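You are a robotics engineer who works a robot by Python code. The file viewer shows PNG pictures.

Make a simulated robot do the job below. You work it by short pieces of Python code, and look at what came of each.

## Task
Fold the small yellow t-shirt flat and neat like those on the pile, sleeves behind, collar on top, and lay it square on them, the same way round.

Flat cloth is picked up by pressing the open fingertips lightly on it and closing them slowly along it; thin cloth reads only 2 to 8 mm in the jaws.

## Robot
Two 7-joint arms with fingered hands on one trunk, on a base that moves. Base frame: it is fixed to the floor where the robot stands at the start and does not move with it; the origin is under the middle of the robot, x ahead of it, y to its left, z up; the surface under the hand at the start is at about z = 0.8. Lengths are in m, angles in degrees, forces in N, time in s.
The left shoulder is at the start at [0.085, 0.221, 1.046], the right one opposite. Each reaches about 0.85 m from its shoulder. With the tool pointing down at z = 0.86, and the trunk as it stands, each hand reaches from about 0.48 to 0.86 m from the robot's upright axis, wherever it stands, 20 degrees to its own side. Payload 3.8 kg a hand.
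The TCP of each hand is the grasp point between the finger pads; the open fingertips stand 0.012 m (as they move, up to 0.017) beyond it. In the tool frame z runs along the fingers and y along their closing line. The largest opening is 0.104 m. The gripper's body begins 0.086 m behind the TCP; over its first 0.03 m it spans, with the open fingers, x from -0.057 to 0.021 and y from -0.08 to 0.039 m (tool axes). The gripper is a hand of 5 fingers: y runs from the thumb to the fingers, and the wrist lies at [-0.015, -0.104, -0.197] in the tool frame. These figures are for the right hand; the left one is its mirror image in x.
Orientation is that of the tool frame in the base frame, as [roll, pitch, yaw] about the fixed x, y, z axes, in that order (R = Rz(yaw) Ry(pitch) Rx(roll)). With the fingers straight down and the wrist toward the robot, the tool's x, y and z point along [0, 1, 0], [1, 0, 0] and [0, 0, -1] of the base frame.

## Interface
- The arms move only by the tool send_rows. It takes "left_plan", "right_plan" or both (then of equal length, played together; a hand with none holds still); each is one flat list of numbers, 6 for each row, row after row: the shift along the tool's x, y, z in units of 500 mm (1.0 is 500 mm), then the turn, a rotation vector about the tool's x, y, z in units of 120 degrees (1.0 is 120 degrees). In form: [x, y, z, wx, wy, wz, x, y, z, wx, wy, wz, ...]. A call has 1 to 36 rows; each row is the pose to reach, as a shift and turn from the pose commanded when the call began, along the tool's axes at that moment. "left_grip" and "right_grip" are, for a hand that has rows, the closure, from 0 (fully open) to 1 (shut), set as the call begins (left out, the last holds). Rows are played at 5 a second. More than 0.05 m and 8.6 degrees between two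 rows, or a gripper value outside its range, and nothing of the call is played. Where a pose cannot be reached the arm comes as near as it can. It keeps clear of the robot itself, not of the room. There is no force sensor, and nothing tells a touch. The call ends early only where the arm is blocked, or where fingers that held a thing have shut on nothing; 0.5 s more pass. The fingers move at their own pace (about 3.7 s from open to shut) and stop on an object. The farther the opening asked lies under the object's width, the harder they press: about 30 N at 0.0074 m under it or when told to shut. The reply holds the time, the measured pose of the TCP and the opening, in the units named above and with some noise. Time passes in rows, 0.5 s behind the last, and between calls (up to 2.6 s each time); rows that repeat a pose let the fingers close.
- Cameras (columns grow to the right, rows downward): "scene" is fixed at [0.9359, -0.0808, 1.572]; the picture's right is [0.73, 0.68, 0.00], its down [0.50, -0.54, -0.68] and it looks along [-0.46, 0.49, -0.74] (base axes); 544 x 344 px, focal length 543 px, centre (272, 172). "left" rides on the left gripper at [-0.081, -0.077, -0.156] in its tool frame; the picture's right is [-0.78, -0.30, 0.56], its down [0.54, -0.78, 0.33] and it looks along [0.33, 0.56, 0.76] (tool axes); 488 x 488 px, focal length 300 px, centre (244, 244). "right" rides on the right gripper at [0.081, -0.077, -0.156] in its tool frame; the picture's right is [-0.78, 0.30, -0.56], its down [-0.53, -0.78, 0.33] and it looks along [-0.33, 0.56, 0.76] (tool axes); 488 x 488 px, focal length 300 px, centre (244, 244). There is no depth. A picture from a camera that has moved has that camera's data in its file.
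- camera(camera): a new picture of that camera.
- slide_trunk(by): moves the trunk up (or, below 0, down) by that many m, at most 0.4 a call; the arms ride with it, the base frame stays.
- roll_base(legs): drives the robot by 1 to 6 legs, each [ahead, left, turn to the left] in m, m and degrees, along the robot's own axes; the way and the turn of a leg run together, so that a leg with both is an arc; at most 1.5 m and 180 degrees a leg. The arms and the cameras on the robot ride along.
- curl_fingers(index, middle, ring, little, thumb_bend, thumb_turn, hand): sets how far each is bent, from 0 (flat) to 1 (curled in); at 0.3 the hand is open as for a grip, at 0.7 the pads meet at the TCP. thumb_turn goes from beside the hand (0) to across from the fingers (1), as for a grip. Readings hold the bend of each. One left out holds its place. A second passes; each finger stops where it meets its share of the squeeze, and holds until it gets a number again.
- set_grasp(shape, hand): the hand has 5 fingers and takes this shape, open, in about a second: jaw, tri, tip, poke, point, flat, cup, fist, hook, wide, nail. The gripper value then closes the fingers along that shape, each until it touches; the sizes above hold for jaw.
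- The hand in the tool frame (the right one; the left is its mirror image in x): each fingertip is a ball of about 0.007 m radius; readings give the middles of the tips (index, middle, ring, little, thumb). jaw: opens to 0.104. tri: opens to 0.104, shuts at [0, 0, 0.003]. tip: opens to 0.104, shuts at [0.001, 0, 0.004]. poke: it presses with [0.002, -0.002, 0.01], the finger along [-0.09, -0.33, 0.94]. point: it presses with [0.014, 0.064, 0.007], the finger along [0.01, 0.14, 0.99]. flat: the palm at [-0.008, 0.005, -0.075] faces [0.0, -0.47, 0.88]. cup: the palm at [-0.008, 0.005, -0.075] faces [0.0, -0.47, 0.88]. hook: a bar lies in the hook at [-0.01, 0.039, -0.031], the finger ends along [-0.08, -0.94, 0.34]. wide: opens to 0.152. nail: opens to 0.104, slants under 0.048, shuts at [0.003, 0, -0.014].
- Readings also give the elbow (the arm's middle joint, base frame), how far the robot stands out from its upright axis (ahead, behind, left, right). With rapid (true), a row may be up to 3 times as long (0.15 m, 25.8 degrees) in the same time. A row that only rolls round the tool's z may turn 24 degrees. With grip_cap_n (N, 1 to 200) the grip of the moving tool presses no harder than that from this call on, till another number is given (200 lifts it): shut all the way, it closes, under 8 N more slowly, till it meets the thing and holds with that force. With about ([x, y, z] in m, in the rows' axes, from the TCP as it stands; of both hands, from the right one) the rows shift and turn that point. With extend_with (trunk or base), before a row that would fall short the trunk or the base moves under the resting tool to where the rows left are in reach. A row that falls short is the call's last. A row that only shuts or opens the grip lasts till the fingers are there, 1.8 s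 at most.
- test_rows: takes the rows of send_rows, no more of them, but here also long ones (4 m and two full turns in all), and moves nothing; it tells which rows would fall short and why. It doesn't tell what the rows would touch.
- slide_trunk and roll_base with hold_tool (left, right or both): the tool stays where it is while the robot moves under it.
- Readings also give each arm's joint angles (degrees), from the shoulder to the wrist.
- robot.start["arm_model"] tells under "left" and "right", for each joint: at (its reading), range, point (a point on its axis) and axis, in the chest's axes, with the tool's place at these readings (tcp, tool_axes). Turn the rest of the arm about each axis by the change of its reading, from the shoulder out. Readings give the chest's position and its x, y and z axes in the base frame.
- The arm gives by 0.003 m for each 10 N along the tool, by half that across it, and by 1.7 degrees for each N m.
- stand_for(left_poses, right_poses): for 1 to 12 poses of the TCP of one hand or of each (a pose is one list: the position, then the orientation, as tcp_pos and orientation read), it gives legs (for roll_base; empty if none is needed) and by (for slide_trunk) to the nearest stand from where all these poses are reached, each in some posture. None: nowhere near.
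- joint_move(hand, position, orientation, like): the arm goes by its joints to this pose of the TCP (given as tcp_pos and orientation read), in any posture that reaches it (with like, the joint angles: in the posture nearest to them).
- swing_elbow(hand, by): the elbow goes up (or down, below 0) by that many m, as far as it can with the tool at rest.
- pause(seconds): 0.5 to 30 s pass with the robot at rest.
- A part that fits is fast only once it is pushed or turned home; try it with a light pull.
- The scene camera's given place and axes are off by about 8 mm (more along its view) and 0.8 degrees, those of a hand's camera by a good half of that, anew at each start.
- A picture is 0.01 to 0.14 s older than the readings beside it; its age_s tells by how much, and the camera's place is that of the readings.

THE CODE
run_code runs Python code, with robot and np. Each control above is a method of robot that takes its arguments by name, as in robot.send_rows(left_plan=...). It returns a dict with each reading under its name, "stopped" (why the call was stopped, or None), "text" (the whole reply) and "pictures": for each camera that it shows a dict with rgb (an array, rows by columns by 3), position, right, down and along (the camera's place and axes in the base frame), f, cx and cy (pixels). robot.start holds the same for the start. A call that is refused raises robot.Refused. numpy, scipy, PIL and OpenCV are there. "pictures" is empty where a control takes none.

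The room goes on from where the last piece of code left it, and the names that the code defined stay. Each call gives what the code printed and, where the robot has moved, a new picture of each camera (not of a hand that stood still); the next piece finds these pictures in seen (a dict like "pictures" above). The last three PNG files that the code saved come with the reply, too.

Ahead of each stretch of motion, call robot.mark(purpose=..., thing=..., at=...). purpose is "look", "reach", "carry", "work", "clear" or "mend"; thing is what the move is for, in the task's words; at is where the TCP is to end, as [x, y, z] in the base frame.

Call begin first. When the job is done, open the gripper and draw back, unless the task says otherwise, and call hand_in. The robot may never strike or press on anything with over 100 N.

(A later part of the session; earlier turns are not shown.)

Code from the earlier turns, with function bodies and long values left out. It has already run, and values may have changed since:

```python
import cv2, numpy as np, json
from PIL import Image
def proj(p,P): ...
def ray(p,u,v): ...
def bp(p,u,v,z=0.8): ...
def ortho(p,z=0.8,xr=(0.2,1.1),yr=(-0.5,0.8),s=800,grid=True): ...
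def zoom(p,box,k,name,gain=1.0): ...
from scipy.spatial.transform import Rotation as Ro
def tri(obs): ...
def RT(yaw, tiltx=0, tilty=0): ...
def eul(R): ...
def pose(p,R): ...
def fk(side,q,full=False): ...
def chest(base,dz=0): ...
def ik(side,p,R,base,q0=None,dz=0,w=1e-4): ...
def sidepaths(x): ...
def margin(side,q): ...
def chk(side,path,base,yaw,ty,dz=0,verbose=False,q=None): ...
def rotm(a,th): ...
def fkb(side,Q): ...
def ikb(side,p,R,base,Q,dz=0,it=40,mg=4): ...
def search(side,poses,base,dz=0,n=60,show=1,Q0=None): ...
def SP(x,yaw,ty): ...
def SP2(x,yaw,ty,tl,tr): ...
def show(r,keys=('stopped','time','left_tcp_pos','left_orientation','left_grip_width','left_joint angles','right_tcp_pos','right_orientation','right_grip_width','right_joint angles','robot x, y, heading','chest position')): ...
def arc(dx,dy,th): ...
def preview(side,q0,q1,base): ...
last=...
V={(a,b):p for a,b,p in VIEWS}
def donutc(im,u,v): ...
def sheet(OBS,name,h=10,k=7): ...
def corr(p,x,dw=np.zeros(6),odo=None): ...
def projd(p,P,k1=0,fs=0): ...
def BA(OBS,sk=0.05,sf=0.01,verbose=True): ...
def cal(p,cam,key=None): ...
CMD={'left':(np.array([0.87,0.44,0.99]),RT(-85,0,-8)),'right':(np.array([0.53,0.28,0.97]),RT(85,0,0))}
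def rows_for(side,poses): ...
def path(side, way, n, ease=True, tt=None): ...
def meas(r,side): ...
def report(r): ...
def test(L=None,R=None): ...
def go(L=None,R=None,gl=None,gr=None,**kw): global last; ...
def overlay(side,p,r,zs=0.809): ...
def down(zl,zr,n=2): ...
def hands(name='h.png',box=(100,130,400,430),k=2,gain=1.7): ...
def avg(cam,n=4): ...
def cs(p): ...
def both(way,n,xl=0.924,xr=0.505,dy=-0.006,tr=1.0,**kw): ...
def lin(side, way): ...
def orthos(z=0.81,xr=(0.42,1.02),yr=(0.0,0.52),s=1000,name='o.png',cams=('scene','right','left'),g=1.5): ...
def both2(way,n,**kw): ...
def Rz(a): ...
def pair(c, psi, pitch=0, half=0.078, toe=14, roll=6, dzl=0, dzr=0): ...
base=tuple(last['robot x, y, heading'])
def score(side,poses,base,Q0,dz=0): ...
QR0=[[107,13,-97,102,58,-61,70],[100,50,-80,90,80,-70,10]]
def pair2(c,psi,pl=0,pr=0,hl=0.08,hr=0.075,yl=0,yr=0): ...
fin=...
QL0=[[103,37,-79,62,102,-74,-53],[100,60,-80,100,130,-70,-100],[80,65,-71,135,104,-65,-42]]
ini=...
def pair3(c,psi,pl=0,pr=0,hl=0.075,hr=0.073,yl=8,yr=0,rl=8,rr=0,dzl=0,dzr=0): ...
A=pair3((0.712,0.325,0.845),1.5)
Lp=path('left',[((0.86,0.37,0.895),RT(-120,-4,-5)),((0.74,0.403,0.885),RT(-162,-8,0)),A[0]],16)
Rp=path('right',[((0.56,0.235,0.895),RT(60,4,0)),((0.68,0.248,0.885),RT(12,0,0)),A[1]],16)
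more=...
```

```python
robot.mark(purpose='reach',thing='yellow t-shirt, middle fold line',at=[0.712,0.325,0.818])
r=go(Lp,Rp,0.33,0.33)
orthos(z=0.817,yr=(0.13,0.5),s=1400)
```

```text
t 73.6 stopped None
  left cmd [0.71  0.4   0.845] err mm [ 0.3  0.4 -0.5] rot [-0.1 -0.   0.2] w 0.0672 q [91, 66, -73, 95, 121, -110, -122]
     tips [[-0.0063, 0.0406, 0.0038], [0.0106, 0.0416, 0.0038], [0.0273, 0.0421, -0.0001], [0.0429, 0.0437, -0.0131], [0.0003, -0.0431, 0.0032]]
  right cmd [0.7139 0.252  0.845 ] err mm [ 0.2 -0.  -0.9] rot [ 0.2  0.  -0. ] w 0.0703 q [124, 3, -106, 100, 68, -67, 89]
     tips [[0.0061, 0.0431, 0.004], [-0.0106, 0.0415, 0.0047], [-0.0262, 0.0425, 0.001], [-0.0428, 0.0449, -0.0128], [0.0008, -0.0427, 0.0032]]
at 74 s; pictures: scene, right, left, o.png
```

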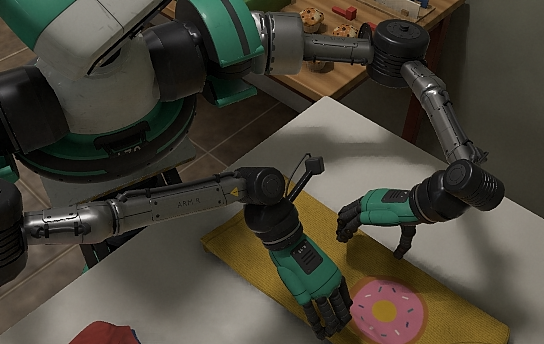

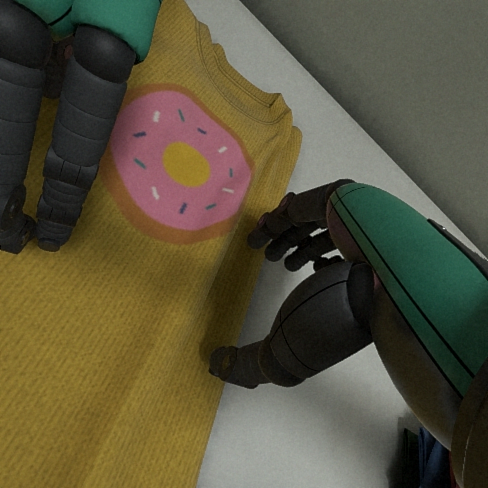

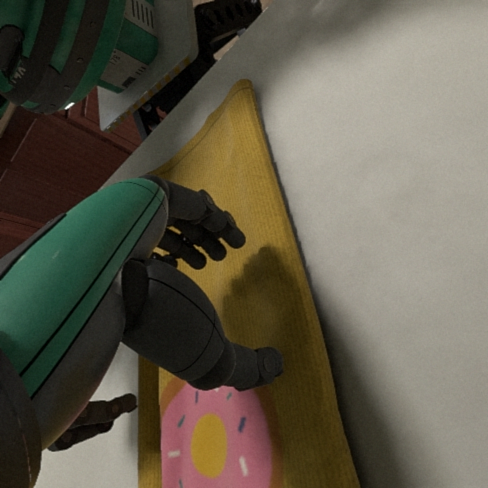

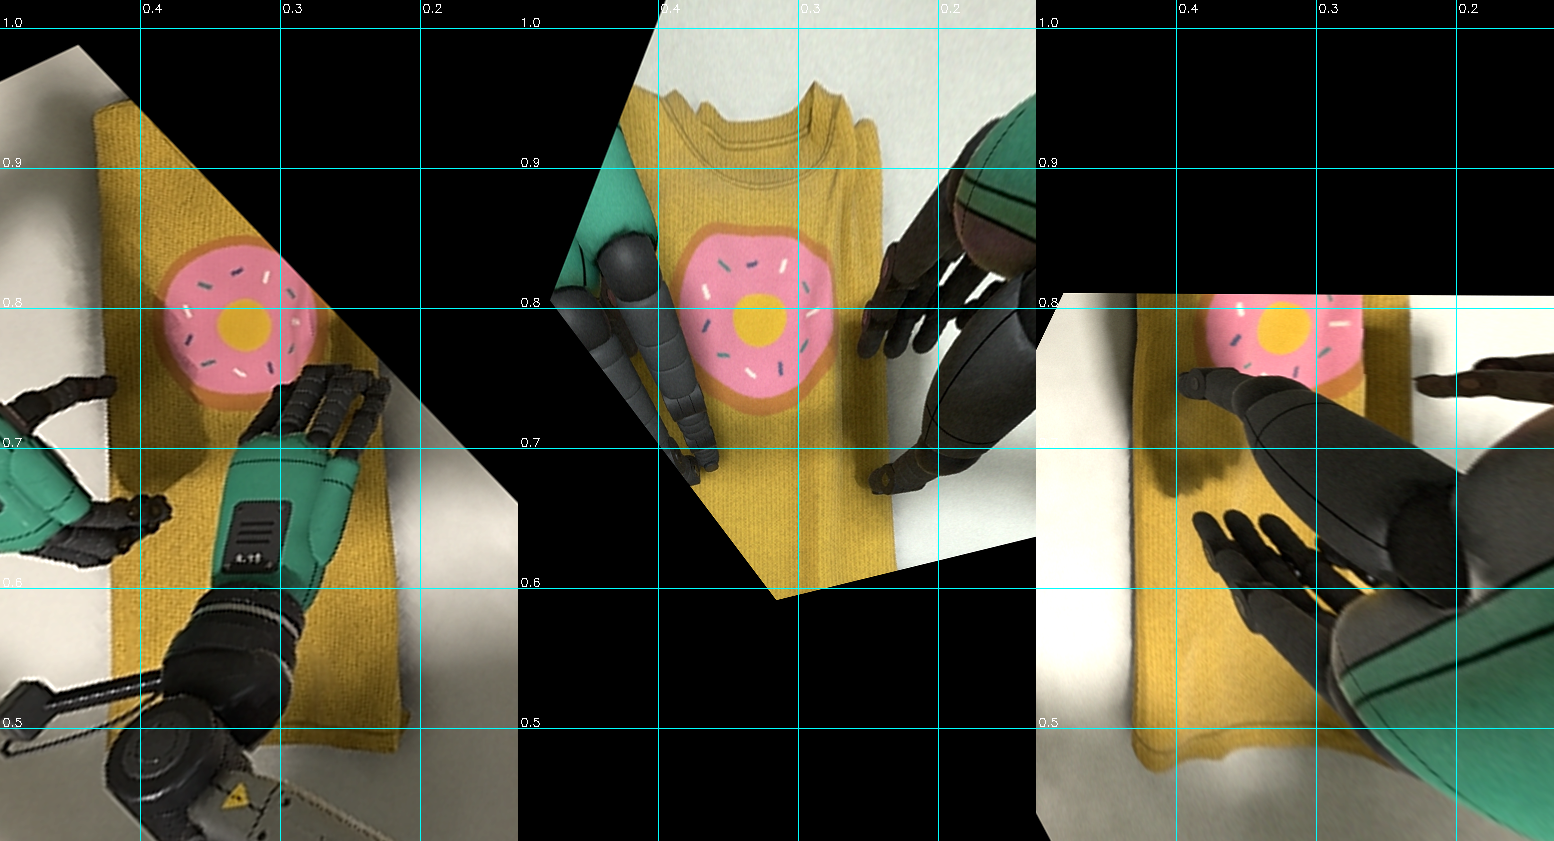

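```python
KW=dict(hl=0.070,hr=0.068)
A=pair3((0.707,0.328,0.826),1.5,**KW); B=pair3((0.707,0.328,0.8155),1.5,dzr=0.0015,**KW)
Lp=lin('left',[(2,*A[0]),(2,*B[0])]); Rp=lin('right',[(2,*A[1]),(2,*B[1])])
r=go(Lp,Rp)
```

```text
t 74.7 stopped None
  left cmd [0.7052 0.398  0.8155] err mm [-0.1  0.   0.5] rot [-0.1 -0.   0.3] w 0.0672 q [88, 67, -74, 96, 119, -107, -124]
     tips [[-0.0063, 0.0406, 0.0038], [0.0106, 0.0416, 0.0038], [0.0273, 0.0421, -0.0001], [0.0429, 0.0437, -0.0131], [0.0003, -0.0431, 0.0032]]
  right cmd [0.7088 0.26   0.817 ] err mm [-0.4  0.2  0.8] rot [ 0.2 -0.2 -0. ] w 0.0706 q [122, 1, -108, 100, 64, -66, 92]
     tips [[0.0061, 0.0431, 0.004], [-0.0106, 0.0415, 0.0047], [-0.0274, 0.0422, 0.0002], [-0.0428, 0.0449, -0.0128], [0.0008, -0.0427, 0.0032]]
at 75 s; pictures: scene, right, left
```

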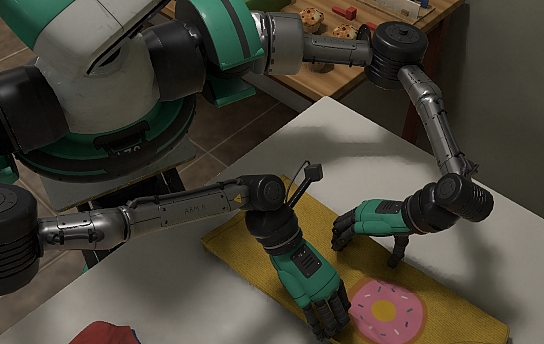

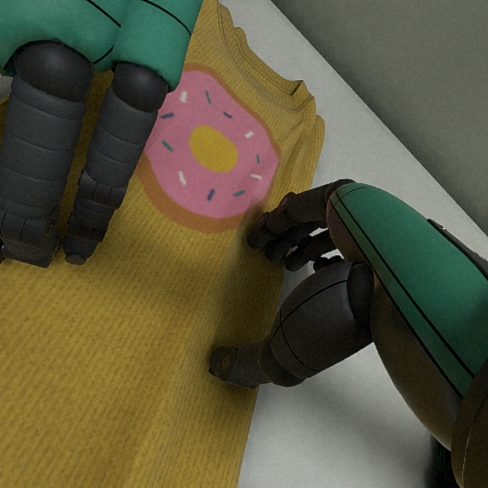

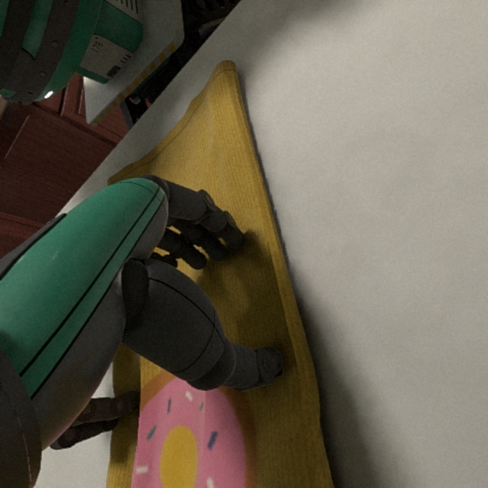

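```python
robot.mark(purpose='work',thing='pinch the yellow t-shirt across its middle',at=[0.737,0.329,0.815])
A=pair3((0.708,0.328,0.813),1.5,dzr=0.0015,**KW); B=pair3((0.738,0.3288,0.813),1.5,dzr=0.0015,**KW)
Lp=lin('left',[(1,*A[0]),(12,*B[0]),(2,*B[0])]); Rp=lin('right',[(1,*A[1]),(12,*B[1]),(2,*B[1])])
r=go(Lp,Rp,1.0,1.0)
ps=hands(box=(60,130,400,470),k=2,gain=2.0)
```

```text
t 78.3 stopped None
  left cmd [0.7362 0.3988 0.813 ] err mm [-0.5 -1.5  3.3] rot [-0.4 -0.2  0.1] w 0.0 q [88, 62, -73, 87, 117, -110, -127]
     tips [[-0.0062, 0.008, 0.004], [0.0104, 0.0047, 0.0046], [0.0282, 0.0006, 0.0012], [0.043, 0.0014, -0.0116], [-0.0003, -0.0127, 0.0028]]
  right cmd [0.7398 0.2608 0.8145] err mm [-0.7  0.6  4. ] rot [ 0.3 -0.2 -0. ] w 0.0 q [121, -1, -108, 93, 66, -64, 87]
     tips [[0.006, 0.002, 0.0042], [-0.0118, 0.0015, 0.0035], [-0.0272, -0.0002, 0.0002], [-0.0425, 0.0019, -0.0125], [-0.0003, -0.0173, 0.004]]
at 79 s; pictures: scene, right, left, h.png
```

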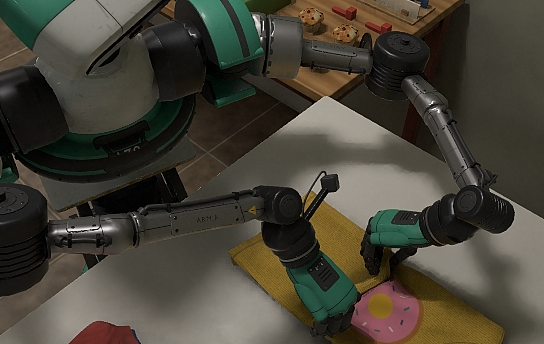

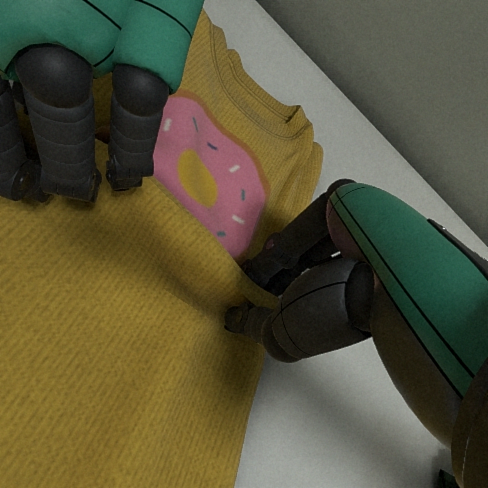

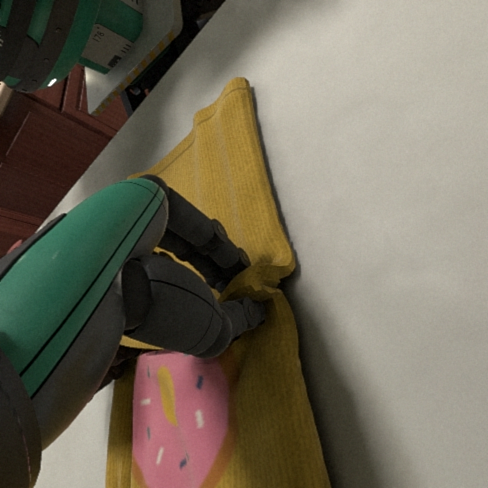

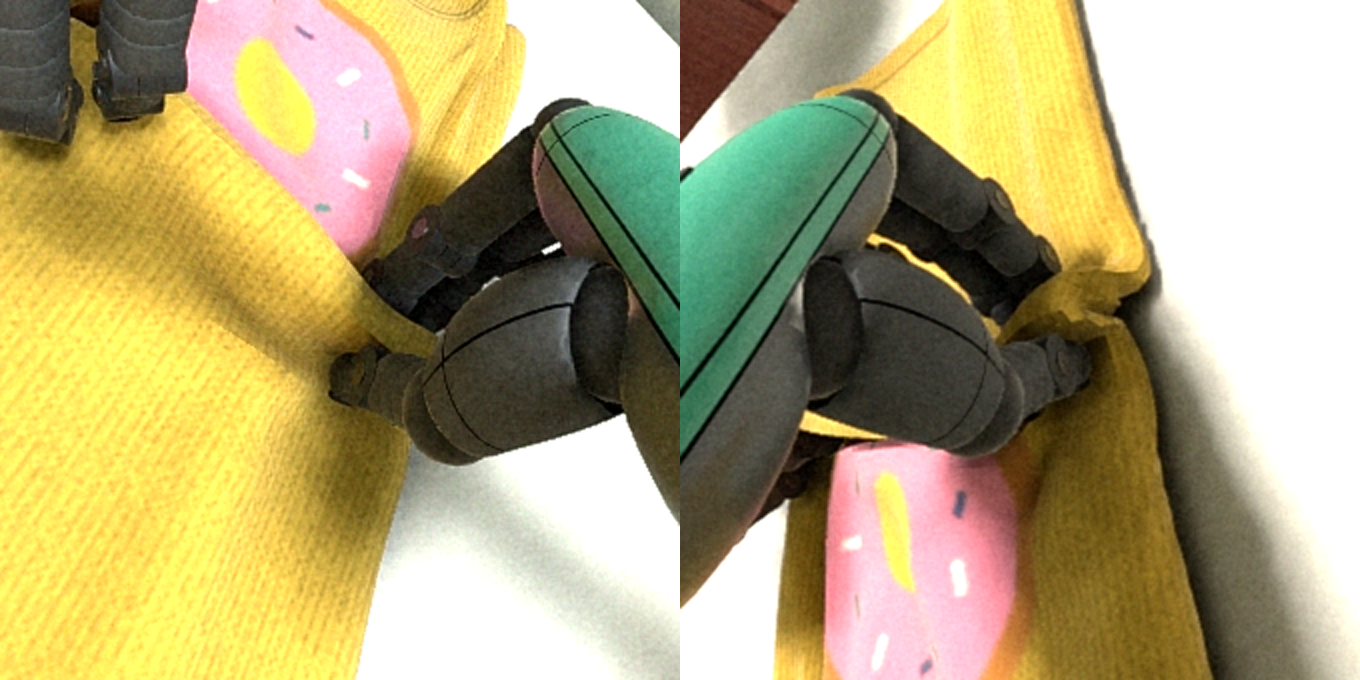

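```python
def PP(way,n,**kw):
    ps=[pair3(c,psi,pl,pr,**{**KW,**ex}) for c,psi,pl,pr,ex in way]
    return path('left',[p[0] for p in ps],n,**kw),path('right',[p[1] for p in ps],n,**kw)
T1=dict(hl=0.071,hr=0.069)
way=[((0.742,0.329,0.828),1.5,1,0,{}),((0.79,0.330,0.885),1.5,9,2,T1),((0.85,0.332,0.965),1.5,22,5,T1),((0.87,0.332,1.06),1.5,30,8,T1)]
Lp,Rp=PP(way,16); t=test(Lp,Rp)
orthos(z=0.817,yr=(0.13,0.5),s=1400)
```

```text
every row is in reach
left fingertips at the last pose, as now bent (base frame): [[0.864, 0.406, 1.052], [0.867, 0.392, 1.055], [0.87, 0.375, 1.064], [0.864, 0.362, 1.077], [0.881, 0.405, 1.064]]
right fingertips at the last pose, as now bent (base frame): [[0.874, 0.269, 1.056], [0.875, 0.251, 1.056], [0.872, 0.236, 1.059], [0.872, 0.221, 1.072], [0.856, 0.263, 1.054]]
at 79 s; pictures: scene, o.png
```

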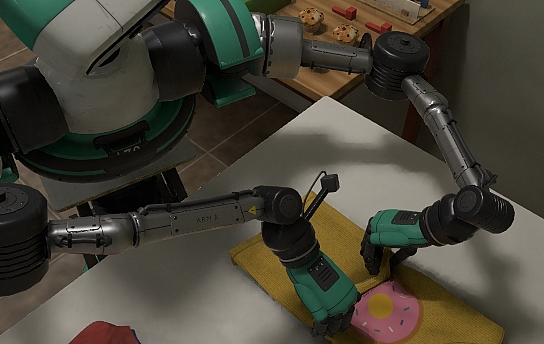

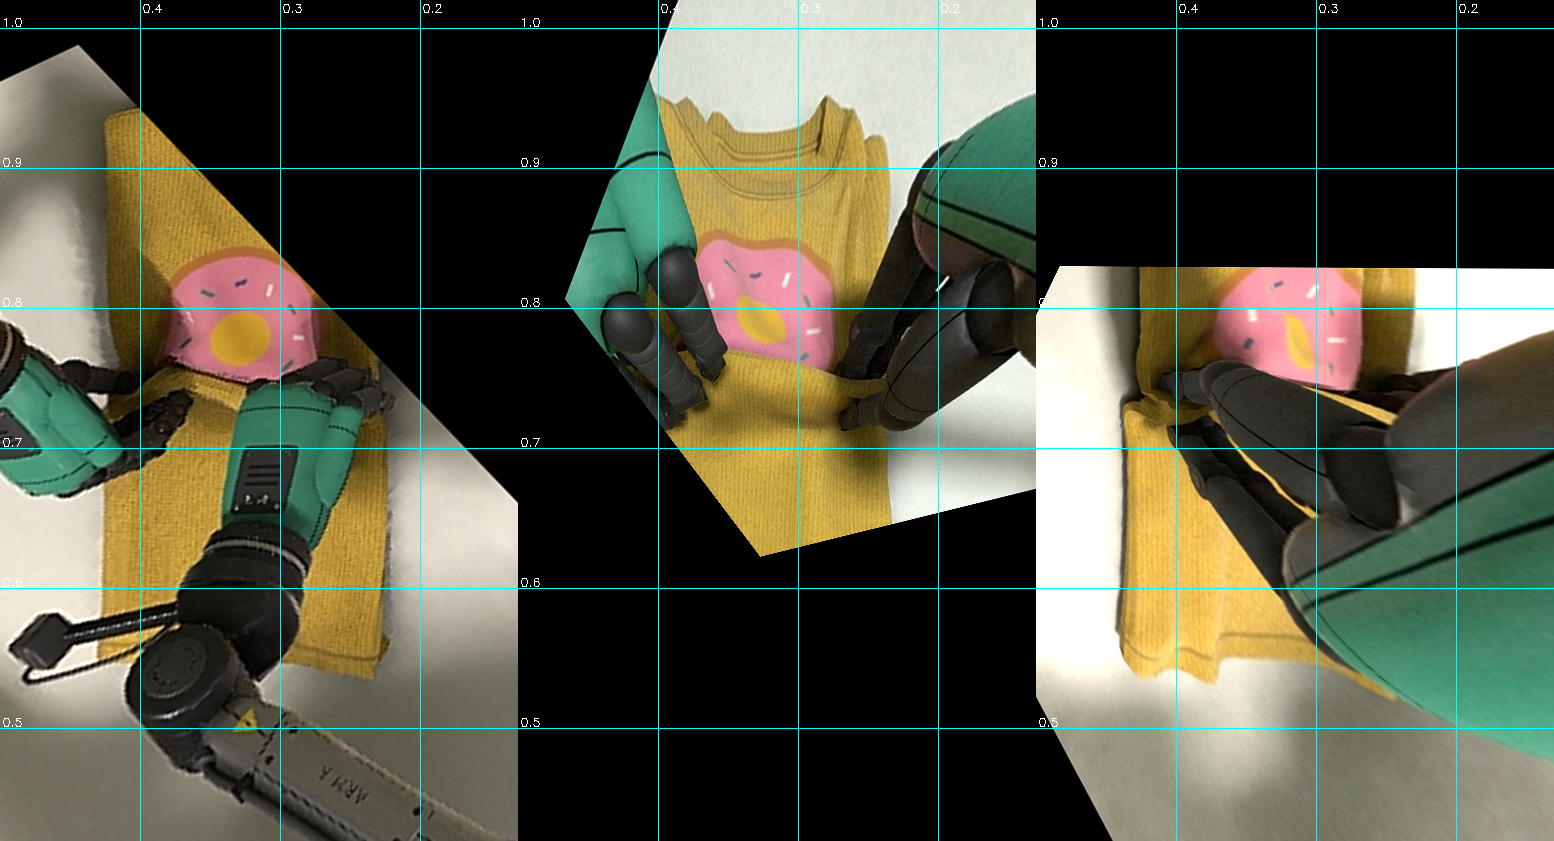

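```python
robot.mark(purpose='work',thing='fold the yellow t-shirt in half by lifting its middle',at=[0.87,0.332,1.06])
Lp,Rp=PP([way[0],((0.80,0.330,0.90),1.5,11,2,T1)],8)
r=go(Lp,Rp)
```

```text
t 80.7 stopped None
  left cmd [0.7981 0.401  0.9   ] err mm [ 0.3 -0.2 -0.2] rot [ 0.2  0.1 -0.1] w 0.0 q [102, 57, -74, 79, 113, -115, -129]
     tips [[-0.0054, 0.0073, 0.0048], [0.0115, 0.0036, 0.0044], [0.0282, 0.0006, 0.0012], [0.043, 0.0014, -0.0116], [-0.0003, -0.0127, 0.0028]]
  right cmd [0.8018 0.261  0.9   ] err mm [-0.   0.3  0. ] rot [ 0. -0. -0.] w 0.0 q [118, -3, -95, 78, 67, -71, 70]
     tips [[0.0072, 0.0031, 0.0037], [-0.0118, 0.0015, 0.0035], [-0.0272, -0.0002, 0.0002], [-0.0425, 0.0019, -0.0125], [0.0, -0.016, 0.0042]]
at 81 s; pictures: scene, right, left
```

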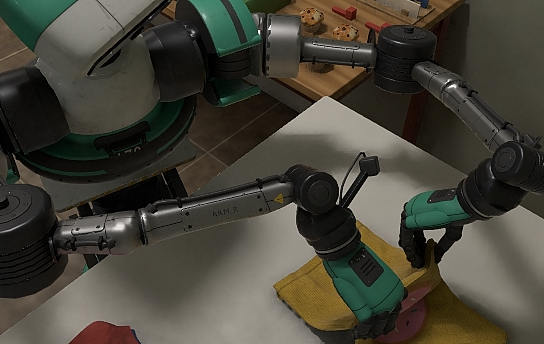

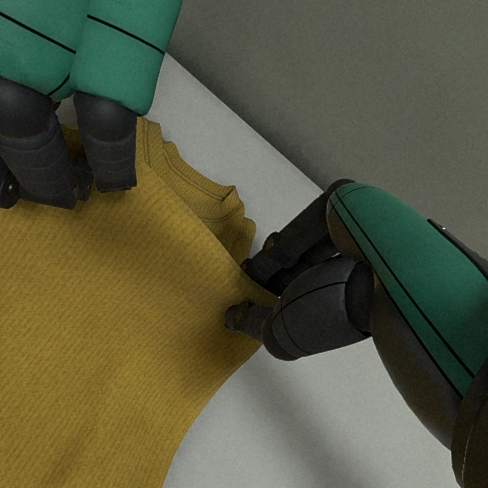

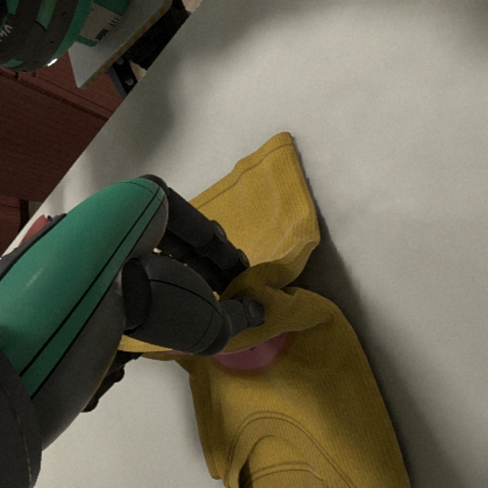

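```python
Lp,Rp=PP([((0.845,0.332,0.965),1.5,23,5,T1),((0.862,0.332,1.06),1.5,31,8,T1)],10); t=test(Lp,Rp)
if 'every row' in t['text']:
    r=go(Lp,Rp)
```

```text
every row is in reach
left fingertips at the last pose, as now bent (base frame): [[0.856, 0.406, 1.052], [0.86, 0.391, 1.056], [0.862, 0.375, 1.064], [0.856, 0.362, 1.077], [0.873, 0.405, 1.064]]
right fingertips at the last pose, as now bent (base frame): [[0.867, 0.27, 1.056], [0.867, 0.251, 1.056], [0.864, 0.236, 1.059], [0.864, 0.221, 1.072], [0.849, 0.263, 1.054]]
t 86.3 stopped None
  left cmd [0.8601 0.403  1.06  ] err mm [-0.6 -0.1 -0.2] rot [ 0. -0. -0.] w 0.0 q [128, 50, -83, 67, 109, -115, -136]
     tips [[-0.0047, 0.0066, 0.0039], [0.0107, 0.0025, 0.0047], [0.0278, 0.0005, 0.0007], [0.043, 0.0014, -0.0116], [0.0002, -0.014, 0.0035]]
  right cmd [0.8638 0.263  1.06  ] err mm [ 0.2  0.2 -0.4] rot [ 0.  -0.1 -0.1] w 0.0 q [128, -14, -84, 48, 73, -73, 49]
     tips [[0.0072, 0.0031, 0.0037], [-0.0123, 0.0022, 0.0055], [-0.0272, -0.0002, 0.0002], [-0.0425, 0.0019, -0.0125], [-0.0005, -0.0152, 0.0045]]
at 87 s; pictures: scene, right, left
```

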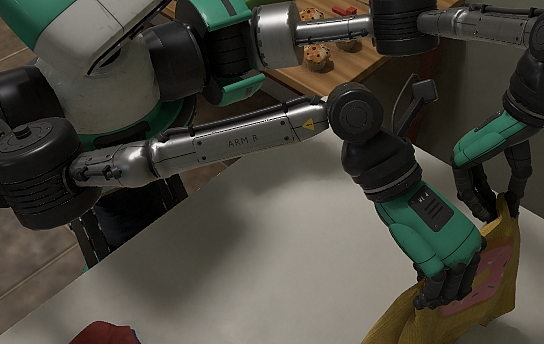

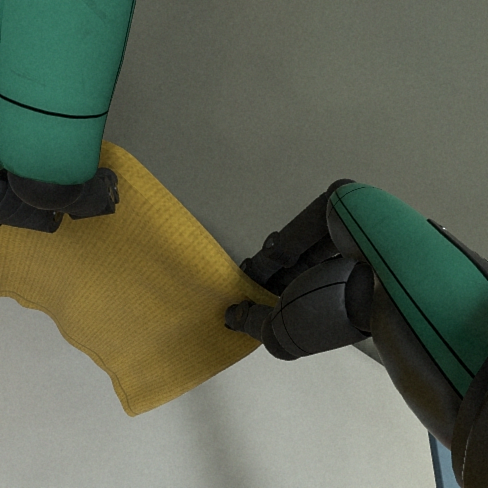

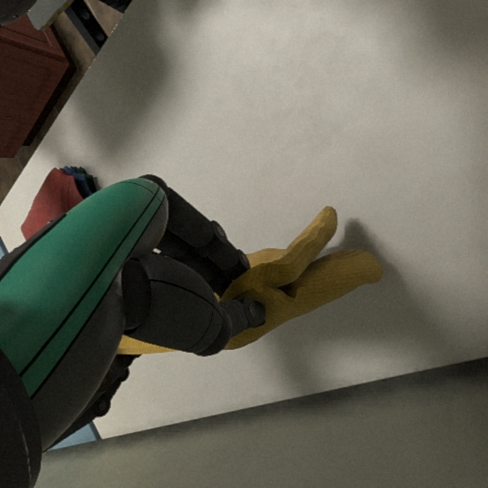

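```python
sc=avg('scene',2); zoom(sc,(340,170,544,344),5,'z1.png',1.9)
pl=cal(avg('left',2),'left'); zoom(pl,(180,170,420,390),4,'z2.png',1.9)
pr=cal(seen['right'],'right'); s_=cs(sc)
for nm,p,(u,v) in [('hemR',pr,(131,416)),('hemL',pl,(331,207)),('shL',pl,(382,278))]:
    print(nm,[bp(p,u,v,z).round(3).tolist() for z in (0.83,0.85,0.87,0.89)])
print(tri([(pr,131,416),(s_,347,350)]))
show(last); print(last['stands out'])
```

```text
hemR [[0.812, 0.233, 0.83], [0.81, 0.239, 0.85], [0.807, 0.245, 0.87], [0.804, 0.251, 0.89]]
hemL [[0.829, 0.422, 0.83], [0.83, 0.426, 0.85], [0.83, 0.431, 0.87], [0.831, 0.436, 0.89]]
shL [[0.935, 0.433, 0.83], [0.93, 0.437, 0.85], [0.925, 0.441, 0.87], [0.92, 0.445, 0.89]]
(array([0.8011, 0.2314, 0.841 ]), [array([-0.7, 12.1]), array([7.5, 2.4])])
stopped : None
time : 86.3
left_tcp_pos : [0.8595, 0.4029, 1.0598]
left_orientation : [-149.8, -10.9, -85.7]
left_grip_width : 0.0
left_joint angles : [127.8, 50.0, -83.4, 67.0, 108.7, -115.3, -135.6]
right_tcp_pos : [0.864, 0.2632, 1.0596]
right_orientation : [171.9, 0.0, 91.4]
right_grip_width : 0.0
right_joint angles : [127.5, -13.6, -84.5, 48.3, 73.0, -73.4, 48.9]
robot x, y, heading : [0.2075, 0.2328, -15.5]
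chest position : [0.2564, 0.2198, 1.0558]
[0.66, 0.38, 0.49, 0.36]
at 87 s; pictures: z1.png, z2.png
```

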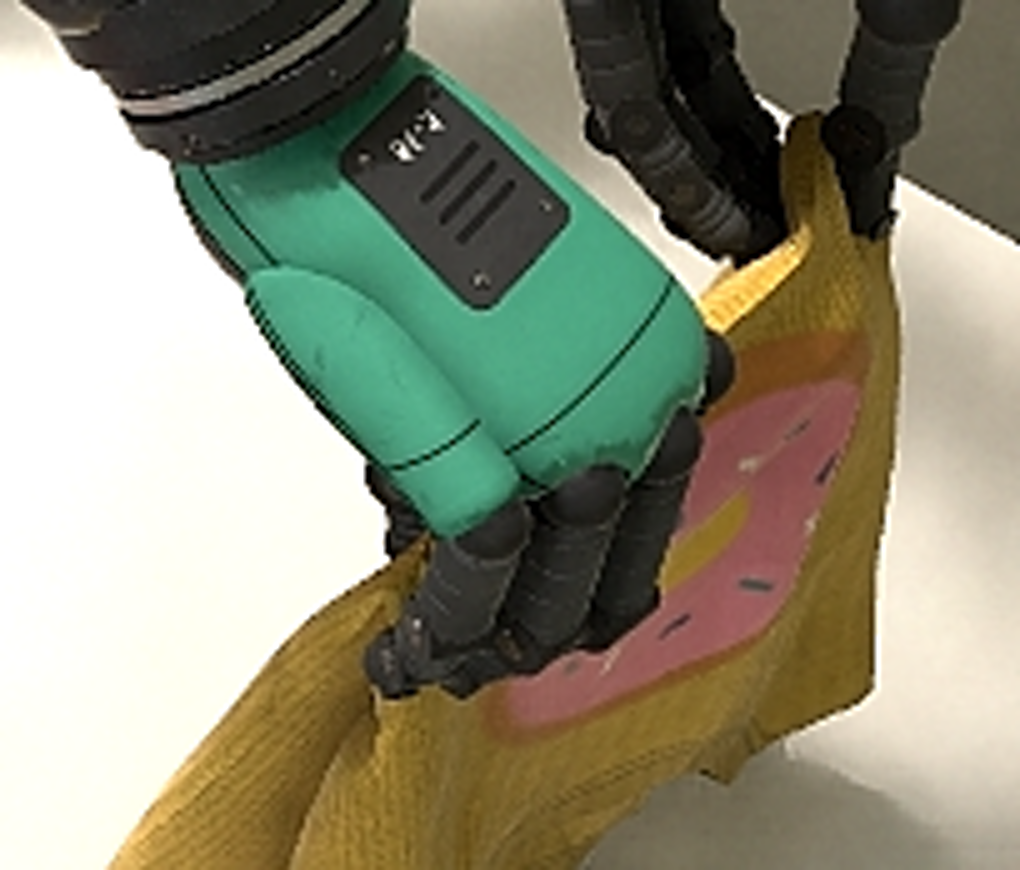

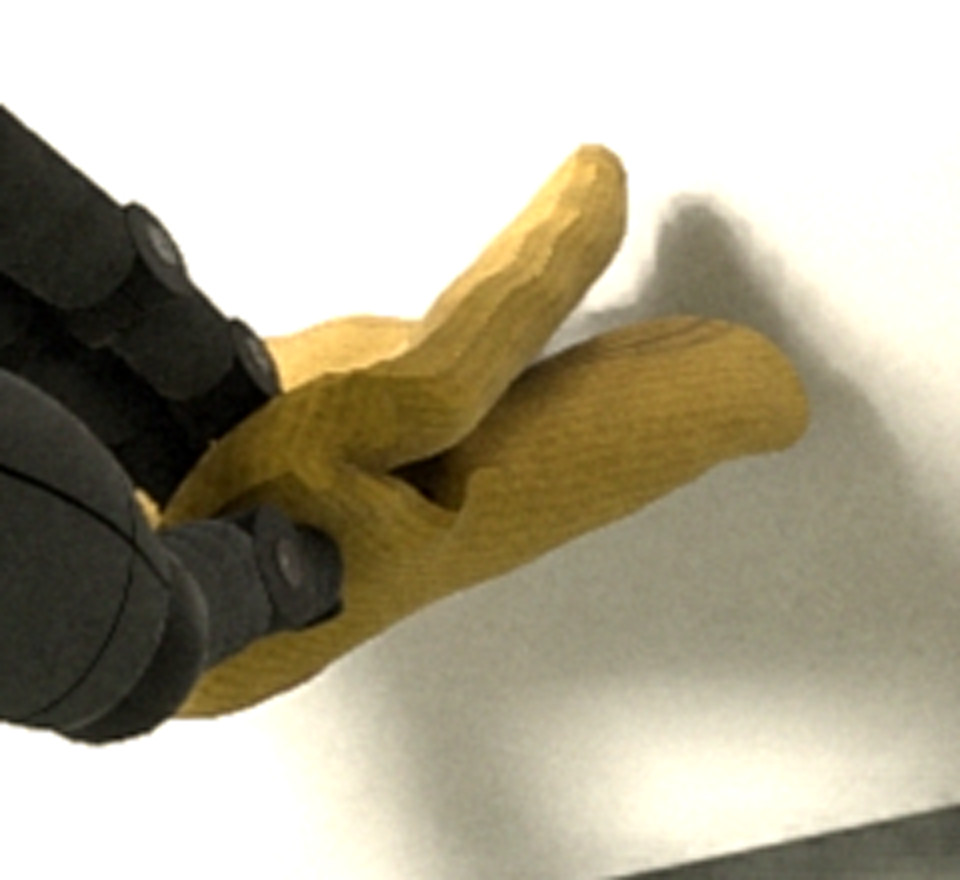

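```python
PSI=96.5
def ax(y,z): return (0.603+(0.02-y)*np.tan(np.radians(PSI-90)),y,z)
K1={**KW,**T1}
fin=[pair3(ax(0.11,1.065),PSI,5,5,**K1),pair3(ax(0.05,1.03),PSI,5,8,**K1),pair3(ax(-0.075,0.96),PSI,12,15,**K1),pair3(ax(-0.185,0.878),PSI,22,26,**K1),pair3(ax(-0.21,0.94),PSI,12,15,**K1)]
r=robot.stand_for(left_poses=[pose(*f[0]) for f in fin],right_poses=[pose(*f[1]) for f in fin]); print(r.get('legs'),r.get('by'))
QL0=[[110,55,-85,110,110,-85,-70],[80,65,-71,135,104,-65,-42]]; QR0=[[110,30,-85,80,100,-70,-20],[100,50,-80,90,80,-70,10]]
for th in (0,5,10,15):
    for bx in (0.08,0.12,0.16):
        row=''
        for by in (0.0,-0.04,-0.08,-0.12):
            el,ml,_=score('left',[f[0] for f in fin],(bx,by,th),QL0); er,mr,_=score('right',[f[1] for f in fin],(bx,by,th),QR0)
            row+=' | %5.2f L%3d/%2d R%3d/%2d'%(by,el*1000,ml,er*1000,mr)
        print(th,bx,row)
```

```text
[[0.075, -0.3, 0.0], [0.0, 0.0, 30.0]] 0.1
0 0.08  |  0.00 L  0/14 R  0/17 | -0.04 L  0/22 R  0/ 7 | -0.08 L  0/27 R 14/ 4 | -0.12 L  0/27 R 28/ 4
0 0.12  |  0.00 L  0/15 R  0/21 | -0.04 L  0/20 R  0/21 | -0.08 L  0/19 R  0/11 | -0.12 L  0/19 R  8/ 4
0 0.16  |  0.00 L  0/15 R  0/25 | -0.04 L  0/13 R  0/27 | -0.08 L  0/12 R  0/19 | -0.12 L  0/12 R  0/10
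5 0.08  |  0.00 L  0/ 6 R  0/19 | -0.04 L  0/15 R  0/22 | -0.08 L  0/23 R  0/10 | -0.12 L  0/28 R 13/ 4
5 0.12  |  0.00 L  0/ 8 R  0/23 | -0.04 L  0/17 R  0/26 | -0.08 L  0/23 R  0/22 | -0.12 L  0/23 R  0/12
5 0.16  |  0.00 L  0/ 9 R  0/26 | -0.04 L  0/17 R  0/30 | -0.08 L  0/16 R  0/27 | -0.12 L  0/15 R  0/19
10 0.08  |  0.00 L 29/ 4 R  0/20 | -0.04 L  0/ 7 R  0/24 | -0.08 L  0/16 R  0/25 | -0.12 L  0/23 R  0/12
10 0.12  |  0.00 L  6/ 4 R  0/24 | -0.04 L  0/10 R  0/28 | -0.08 L  0/18 R  0/31 | -0.12 L  0/26 R  0/23
10 0.16  |  0.00 L  1/ 4 R  0/22 | -0.04 L  0/11 R  0/26 | -0.08 L  0/19 R  0/31 | -0.12 L  0/19 R  0/28
15 0.08  |  0.00 L 66/ 4 R  0/22 | -0.04 L 11/ 4 R  0/25 | -0.08 L  0/ 8 R  0/29 | -0.12 L  0/16 R  0/26
15 0.12  |  0.00 L 49/ 4 R  0/20 | -0.04 L  0/ 4 R  0/23 | -0.08 L  0/11 R  0/28 | -0.12 L  0/19 R  0/32
15 0.16  |  0.00 L 40/ 4 R  0/14 | -0.04 L  0/ 5 R  0/18 | -0.08 L  0/13 R  0/23 | -0.12 L  0/21 R  0/29
at 87 s; pictures: scene
```

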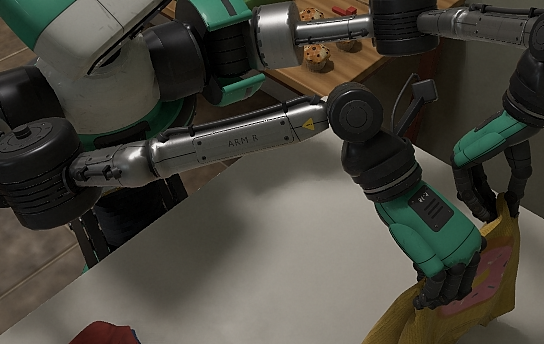

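```python
B1=np.array(last['robot x, y, heading']); B2=np.array([0.13,-0.07,7.0])
def xf(p,Bfrom,Bto):
    R=Rz(Bto[2]-Bfrom[2]); return R@(np.array(p)-[Bfrom[0],Bfrom[1],0])+[Bto[0],Bto[1],0]
c1=xf(ax(0.125,1.07),B2,B1); psi1=PSI-(B2[2]-B1[2]); print(c1,psi1)
Lp,Rp=PP([((0.80,0.295,1.07),25,24,8,T1),((0.735,0.255,1.072),52,14,7,T1),(c1,psi1,6,6,T1)],18)
d=[np.linalg.norm(a[0]-b[0]) for a,b in zip(Lp,Rp)]; print(np.round(d,3))
t=test(Lp,Rp)
```

```text
[0.7080657  0.23652538 1.07      ] 74.0
[0.14  0.14  0.14  0.14  0.14  0.14  0.14  0.14  0.14  0.141 0.141 0.141
 0.14  0.14  0.139 0.139 0.14  0.14 ]
every row is in reach
left fingertips at the last pose, as now bent (base frame): [[0.635, 0.251, 1.065], [0.651, 0.252, 1.066], [0.667, 0.251, 1.073], [0.68, 0.247, 1.088], [0.642, 0.269, 1.067]]
right fingertips at the last pose, as now bent (base frame): [[0.769, 0.223, 1.066], [0.787, 0.217, 1.065], [0.8, 0.209, 1.069], [0.815, 0.206, 1.082], [0.77, 0.204, 1.064]]
at 87 s; pictures: scene
```

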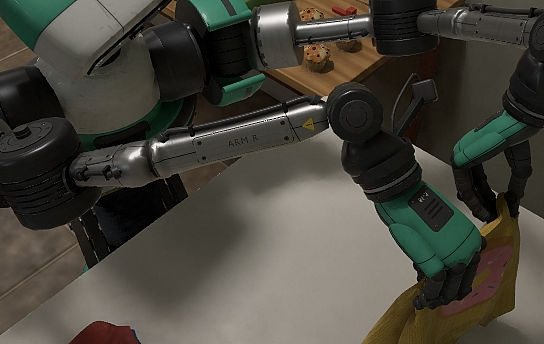

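```python
robot.mark(purpose='carry',thing='folded yellow t-shirt to the pile',at=[0.626,-0.18,0.878])
r=go(Lp,Rp)
if r['stopped'] is None:
    Bn=np.array(r['robot x, y, heading']); d=Rz(-Bn[2])@[B2[0]-Bn[0],B2[1]-Bn[1],0]
    r=robot.roll_base(legs=[arc(d[0],d[1],B2[2]-Bn[2])]); last=r
    Bm=np.array(r['robot x, y, heading'])
    for s in CMD: CMD[s]=(xf(CMD[s][0],Bn,Bm),Rz(Bm[2]-Bn[2])@CMD[s][1])
    report(r); print(Bm)
```

```text
t 91.2 stopped None
  left cmd [0.6398 0.2561 1.07  ] err mm [-0.6 -0.5 -0.1] rot [-0.  -0.1 -0. ] w 0.0 q [138, 63, -84, 117, 126, -80, -24]
     tips [[-0.0047, 0.0066, 0.0039], [0.0113, 0.0051, 0.0058], [0.0286, 0.0008, 0.0002], [0.043, 0.0014, -0.0116], [0.0058, -0.0129, 0.0029]]
  right cmd [0.7744 0.2175 1.07  ] err mm [-0.2  0.2  0.2] rot [ 0.1 -0.   0.3] w 0.0 q [115, 4, -65, 59, 108, -80, -30]
     tips [[0.0062, 0.0035, 0.0047], [-0.0117, -0.0002, 0.0036], [-0.0272, -0.0002, 0.0002], [-0.0425, 0.0019, -0.0125], [0.0059, -0.0138, 0.0038]]
t 94.2 stopped None
  left cmd [0.5232 0.115  1.07  ] err mm [-3.  -1.3  0.1] rot [ 0.1 -0.1 -0.3] w 0.0 q [138, 63, -84, 117, 126, -80, -24]
     tips [[-0.0053, 0.0051, 0.0031], [0.0113, 0.0051, 0.0058], [0.0281, 0.0016, 0.0004], [0.043, 0.0014, -0.0116], [0.0075, -0.0126, 0.0035]]
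  right cmd [0.6621 0.1328 1.07  ] err mm [-2.9 -1.  -0.5] rot [0.1 0.  0. ] w 0.0 q [115, 4, -65, 59, 108, -80, -30]
     tips [[0.0058, 0.0049, 0.0049], [-0.0121, -0.0015, 0.0043], [-0.0272, -0.0002, 0.0002], [-0.0425, 0.0019, -0.0125], [0.0078, -0.014, 0.0045]]
[ 0.1354 -0.0774  7.8   ]
at 94 s; pictures: scene, right, left
```

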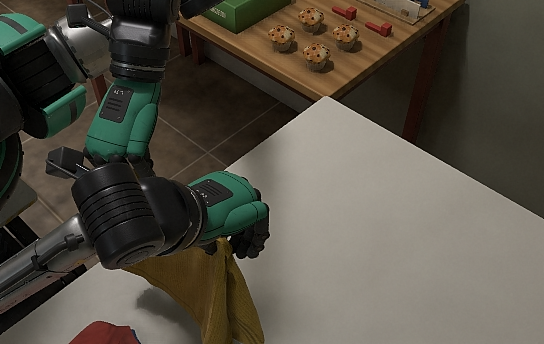

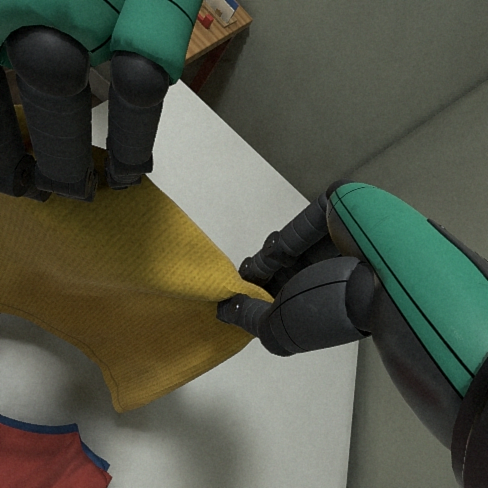

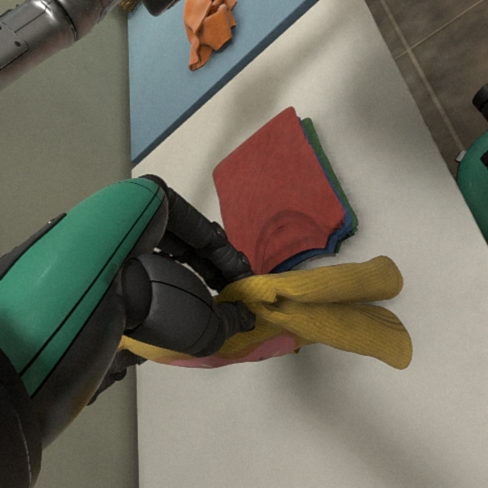

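```python
for s in CMD: CMD[s]=(CMD[s][0]+[-0.003,-0.001,0],CMD[s][1])
pl=cal(avg('left',2),'left'); pr=cal(avg('right',2),'right'); s_=cs(avg('scene',2))
ims=[ortho(p,0.852,(0.44,0.8),(-0.27,0.2),1100) for p in (pl,pr,cal(V[('s0','right')],'right',('s0','right')))]
Image.fromarray(np.clip(np.hstack(ims)*1.4,0,255).astype(np.uint8)).save('pile.png')
zoom(pl,(190,90,440,390),3.6,'z1.png',1.6); zoom(s_,(60,200,300,344),5,'z2.png',2.0)
for nm,p,(u,v) in [('hemR',pr,(118,411)),('hemL',pl,(386,256)),('hemL2',pl,(403,290)),('shL',pl,(405,368))]:
    print(nm,[bp(p,u,v,z).round(3).tolist() for z in (0.85,0.87,0.89)])
print(tri([(pr,118,411),(s_,204,345)]))
```

```text
hemR [[0.68, 0.072, 0.85], [0.675, 0.07, 0.87], [0.67, 0.067, 0.89]]
hemL [[0.478, 0.063, 0.85], [0.474, 0.067, 0.87], [0.47, 0.072, 0.89]]
hemL2 [[0.474, 0.104, 0.85], [0.47, 0.107, 0.87], [0.466, 0.109, 0.89]]
shL [[0.497, 0.182, 0.85], [0.492, 0.18, 0.87], [0.487, 0.178, 0.89]]
(array([0.6671, 0.0705, 0.9077]), [array([ 5. , -5.9]), array([-3.6,  2.8])])
at 95 s; pictures: pile.png, z1.png, z2.png
```

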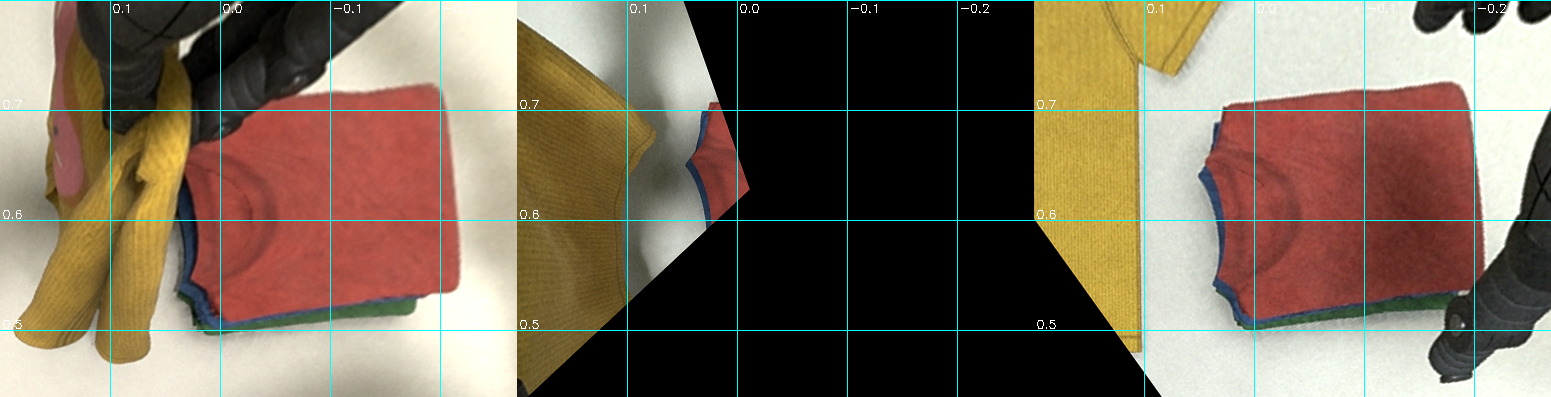

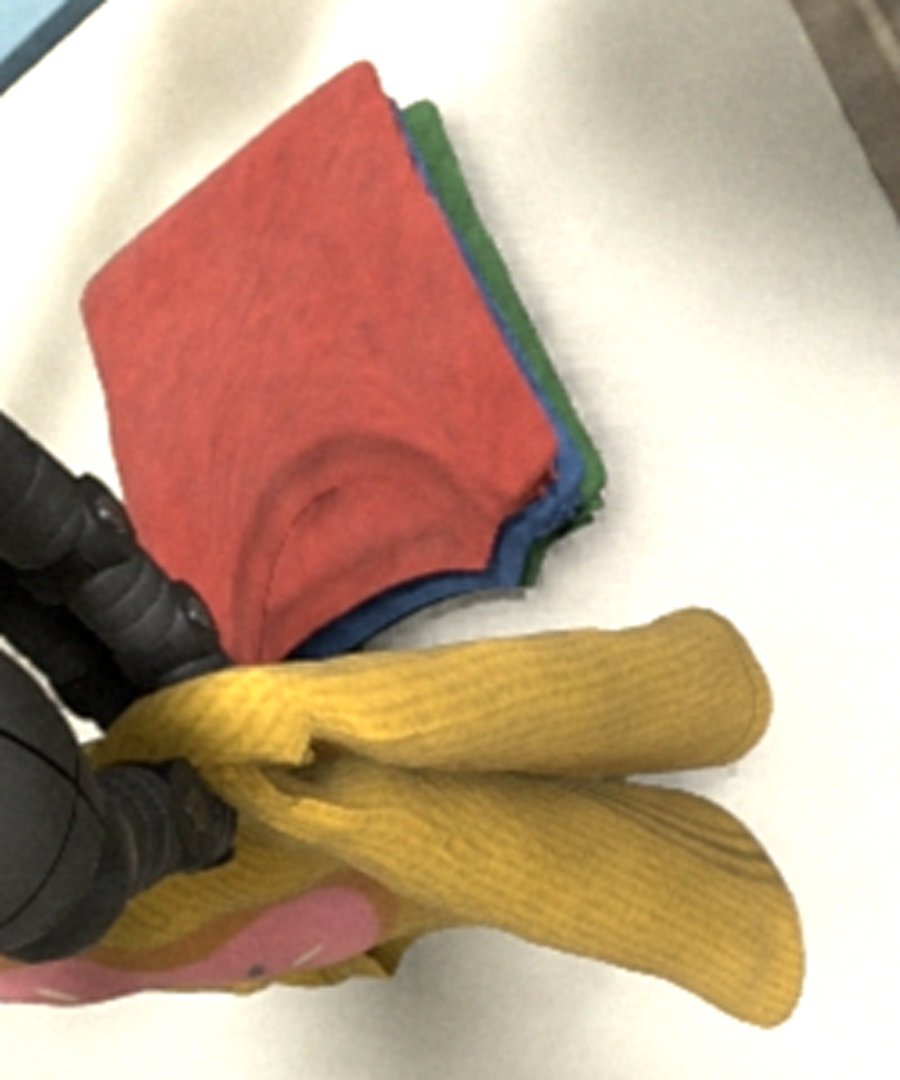

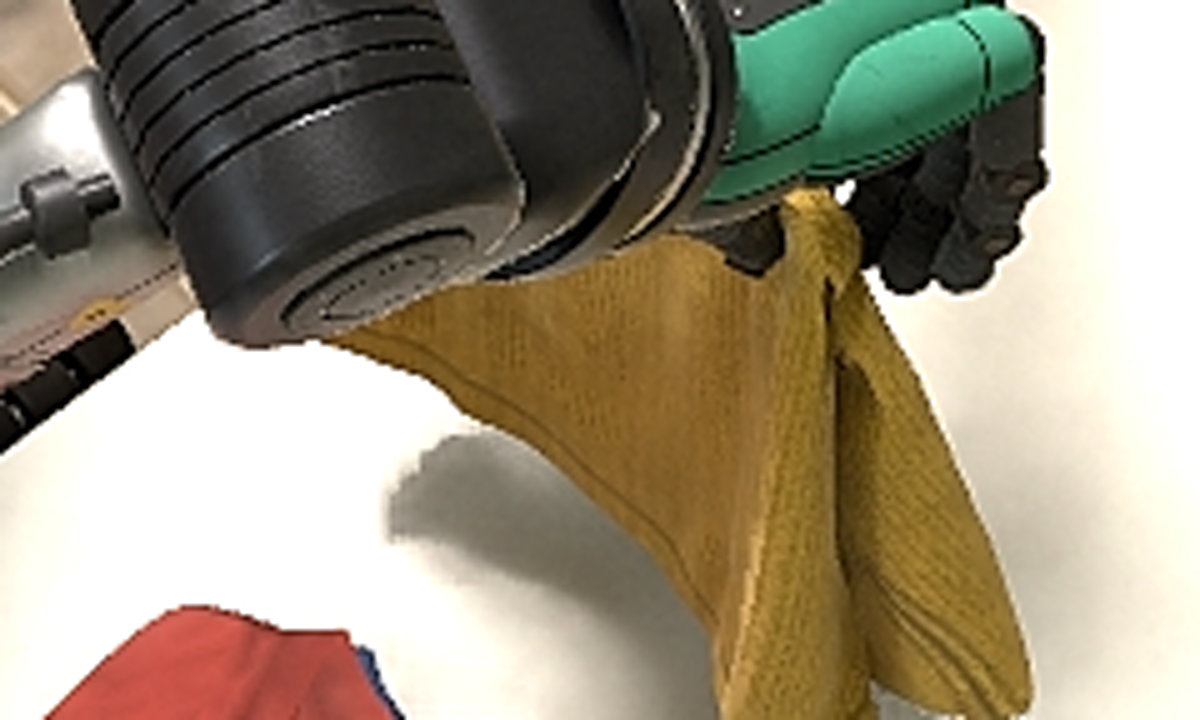

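```python
T2=dict(hl=0.069,hr=0.067)
def axo(y,z,dx=0): p=np.array(ax(y,z)); p[0]+=dx; return p
way=[(axo(0.10,1.045,0.010),PSI,7,7,T2),(axo(0.05,1.034,0.016),PSI,9,10,T2),(axo(-0.01,1.018,0.014),PSI,12,14,T2)]
rest=[(axo(-0.08,0.968,0.008),PSI,16,18,T2),(axo(-0.13,0.922,0.003),PSI,20,23,T2),(axo(-0.182,0.88),PSI,24,27,T2)]
Lp,Rp=PP(way+rest,24); t=test(Lp,Rp)
Lp,Rp=PP(way,12)
if 'every row' in t['text']: r=go(Lp,Rp)
```

```text
every row is in reach
left fingertips at the last pose, as now bent (base frame): [[0.553, -0.193, 0.874], [0.568, -0.189, 0.874], [0.584, -0.186, 0.883], [0.597, -0.188, 0.897], [0.56, -0.175, 0.883]]
right fingertips at the last pose, as now bent (base frame): [[0.685, -0.168, 0.877], [0.704, -0.171, 0.875], [0.719, -0.171, 0.878], [0.735, -0.173, 0.891], [0.687, -0.185, 0.869]]
t 98.3 stopped None
  left cmd [ 0.5519 -0.0178  1.018 ] err mm [-0.9 -0.3 -0.8] rot [ 0.1 -0.2 -0.3] w 0.0 q [137, 37, -90, 113, 115, -70, -9]
     tips [[-0.0052, 0.0036, 0.002], [0.0113, 0.0051, 0.0058], [0.0281, 0.0016, 0.0004], [0.043, 0.0014, -0.0116], [0.0075, -0.0126, 0.0035]]
  right cmd [ 0.687  -0.0024  1.018 ] err mm [ 0.   0.1 -1.1] rot [-0.1 -0.1 -0.1] w 0.0 q [100, 31, -59, 82, 112, -77, -36]
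     tips [[0.0064, 0.0049, 0.0049], [-0.0121, -0.0015, 0.0043], [-0.0272, -0.0002, 0.0002], [-0.0425, 0.0019, -0.0125], [0.0066, -0.0126, 0.0046]]
at 99 s; pictures: scene, right, left
```

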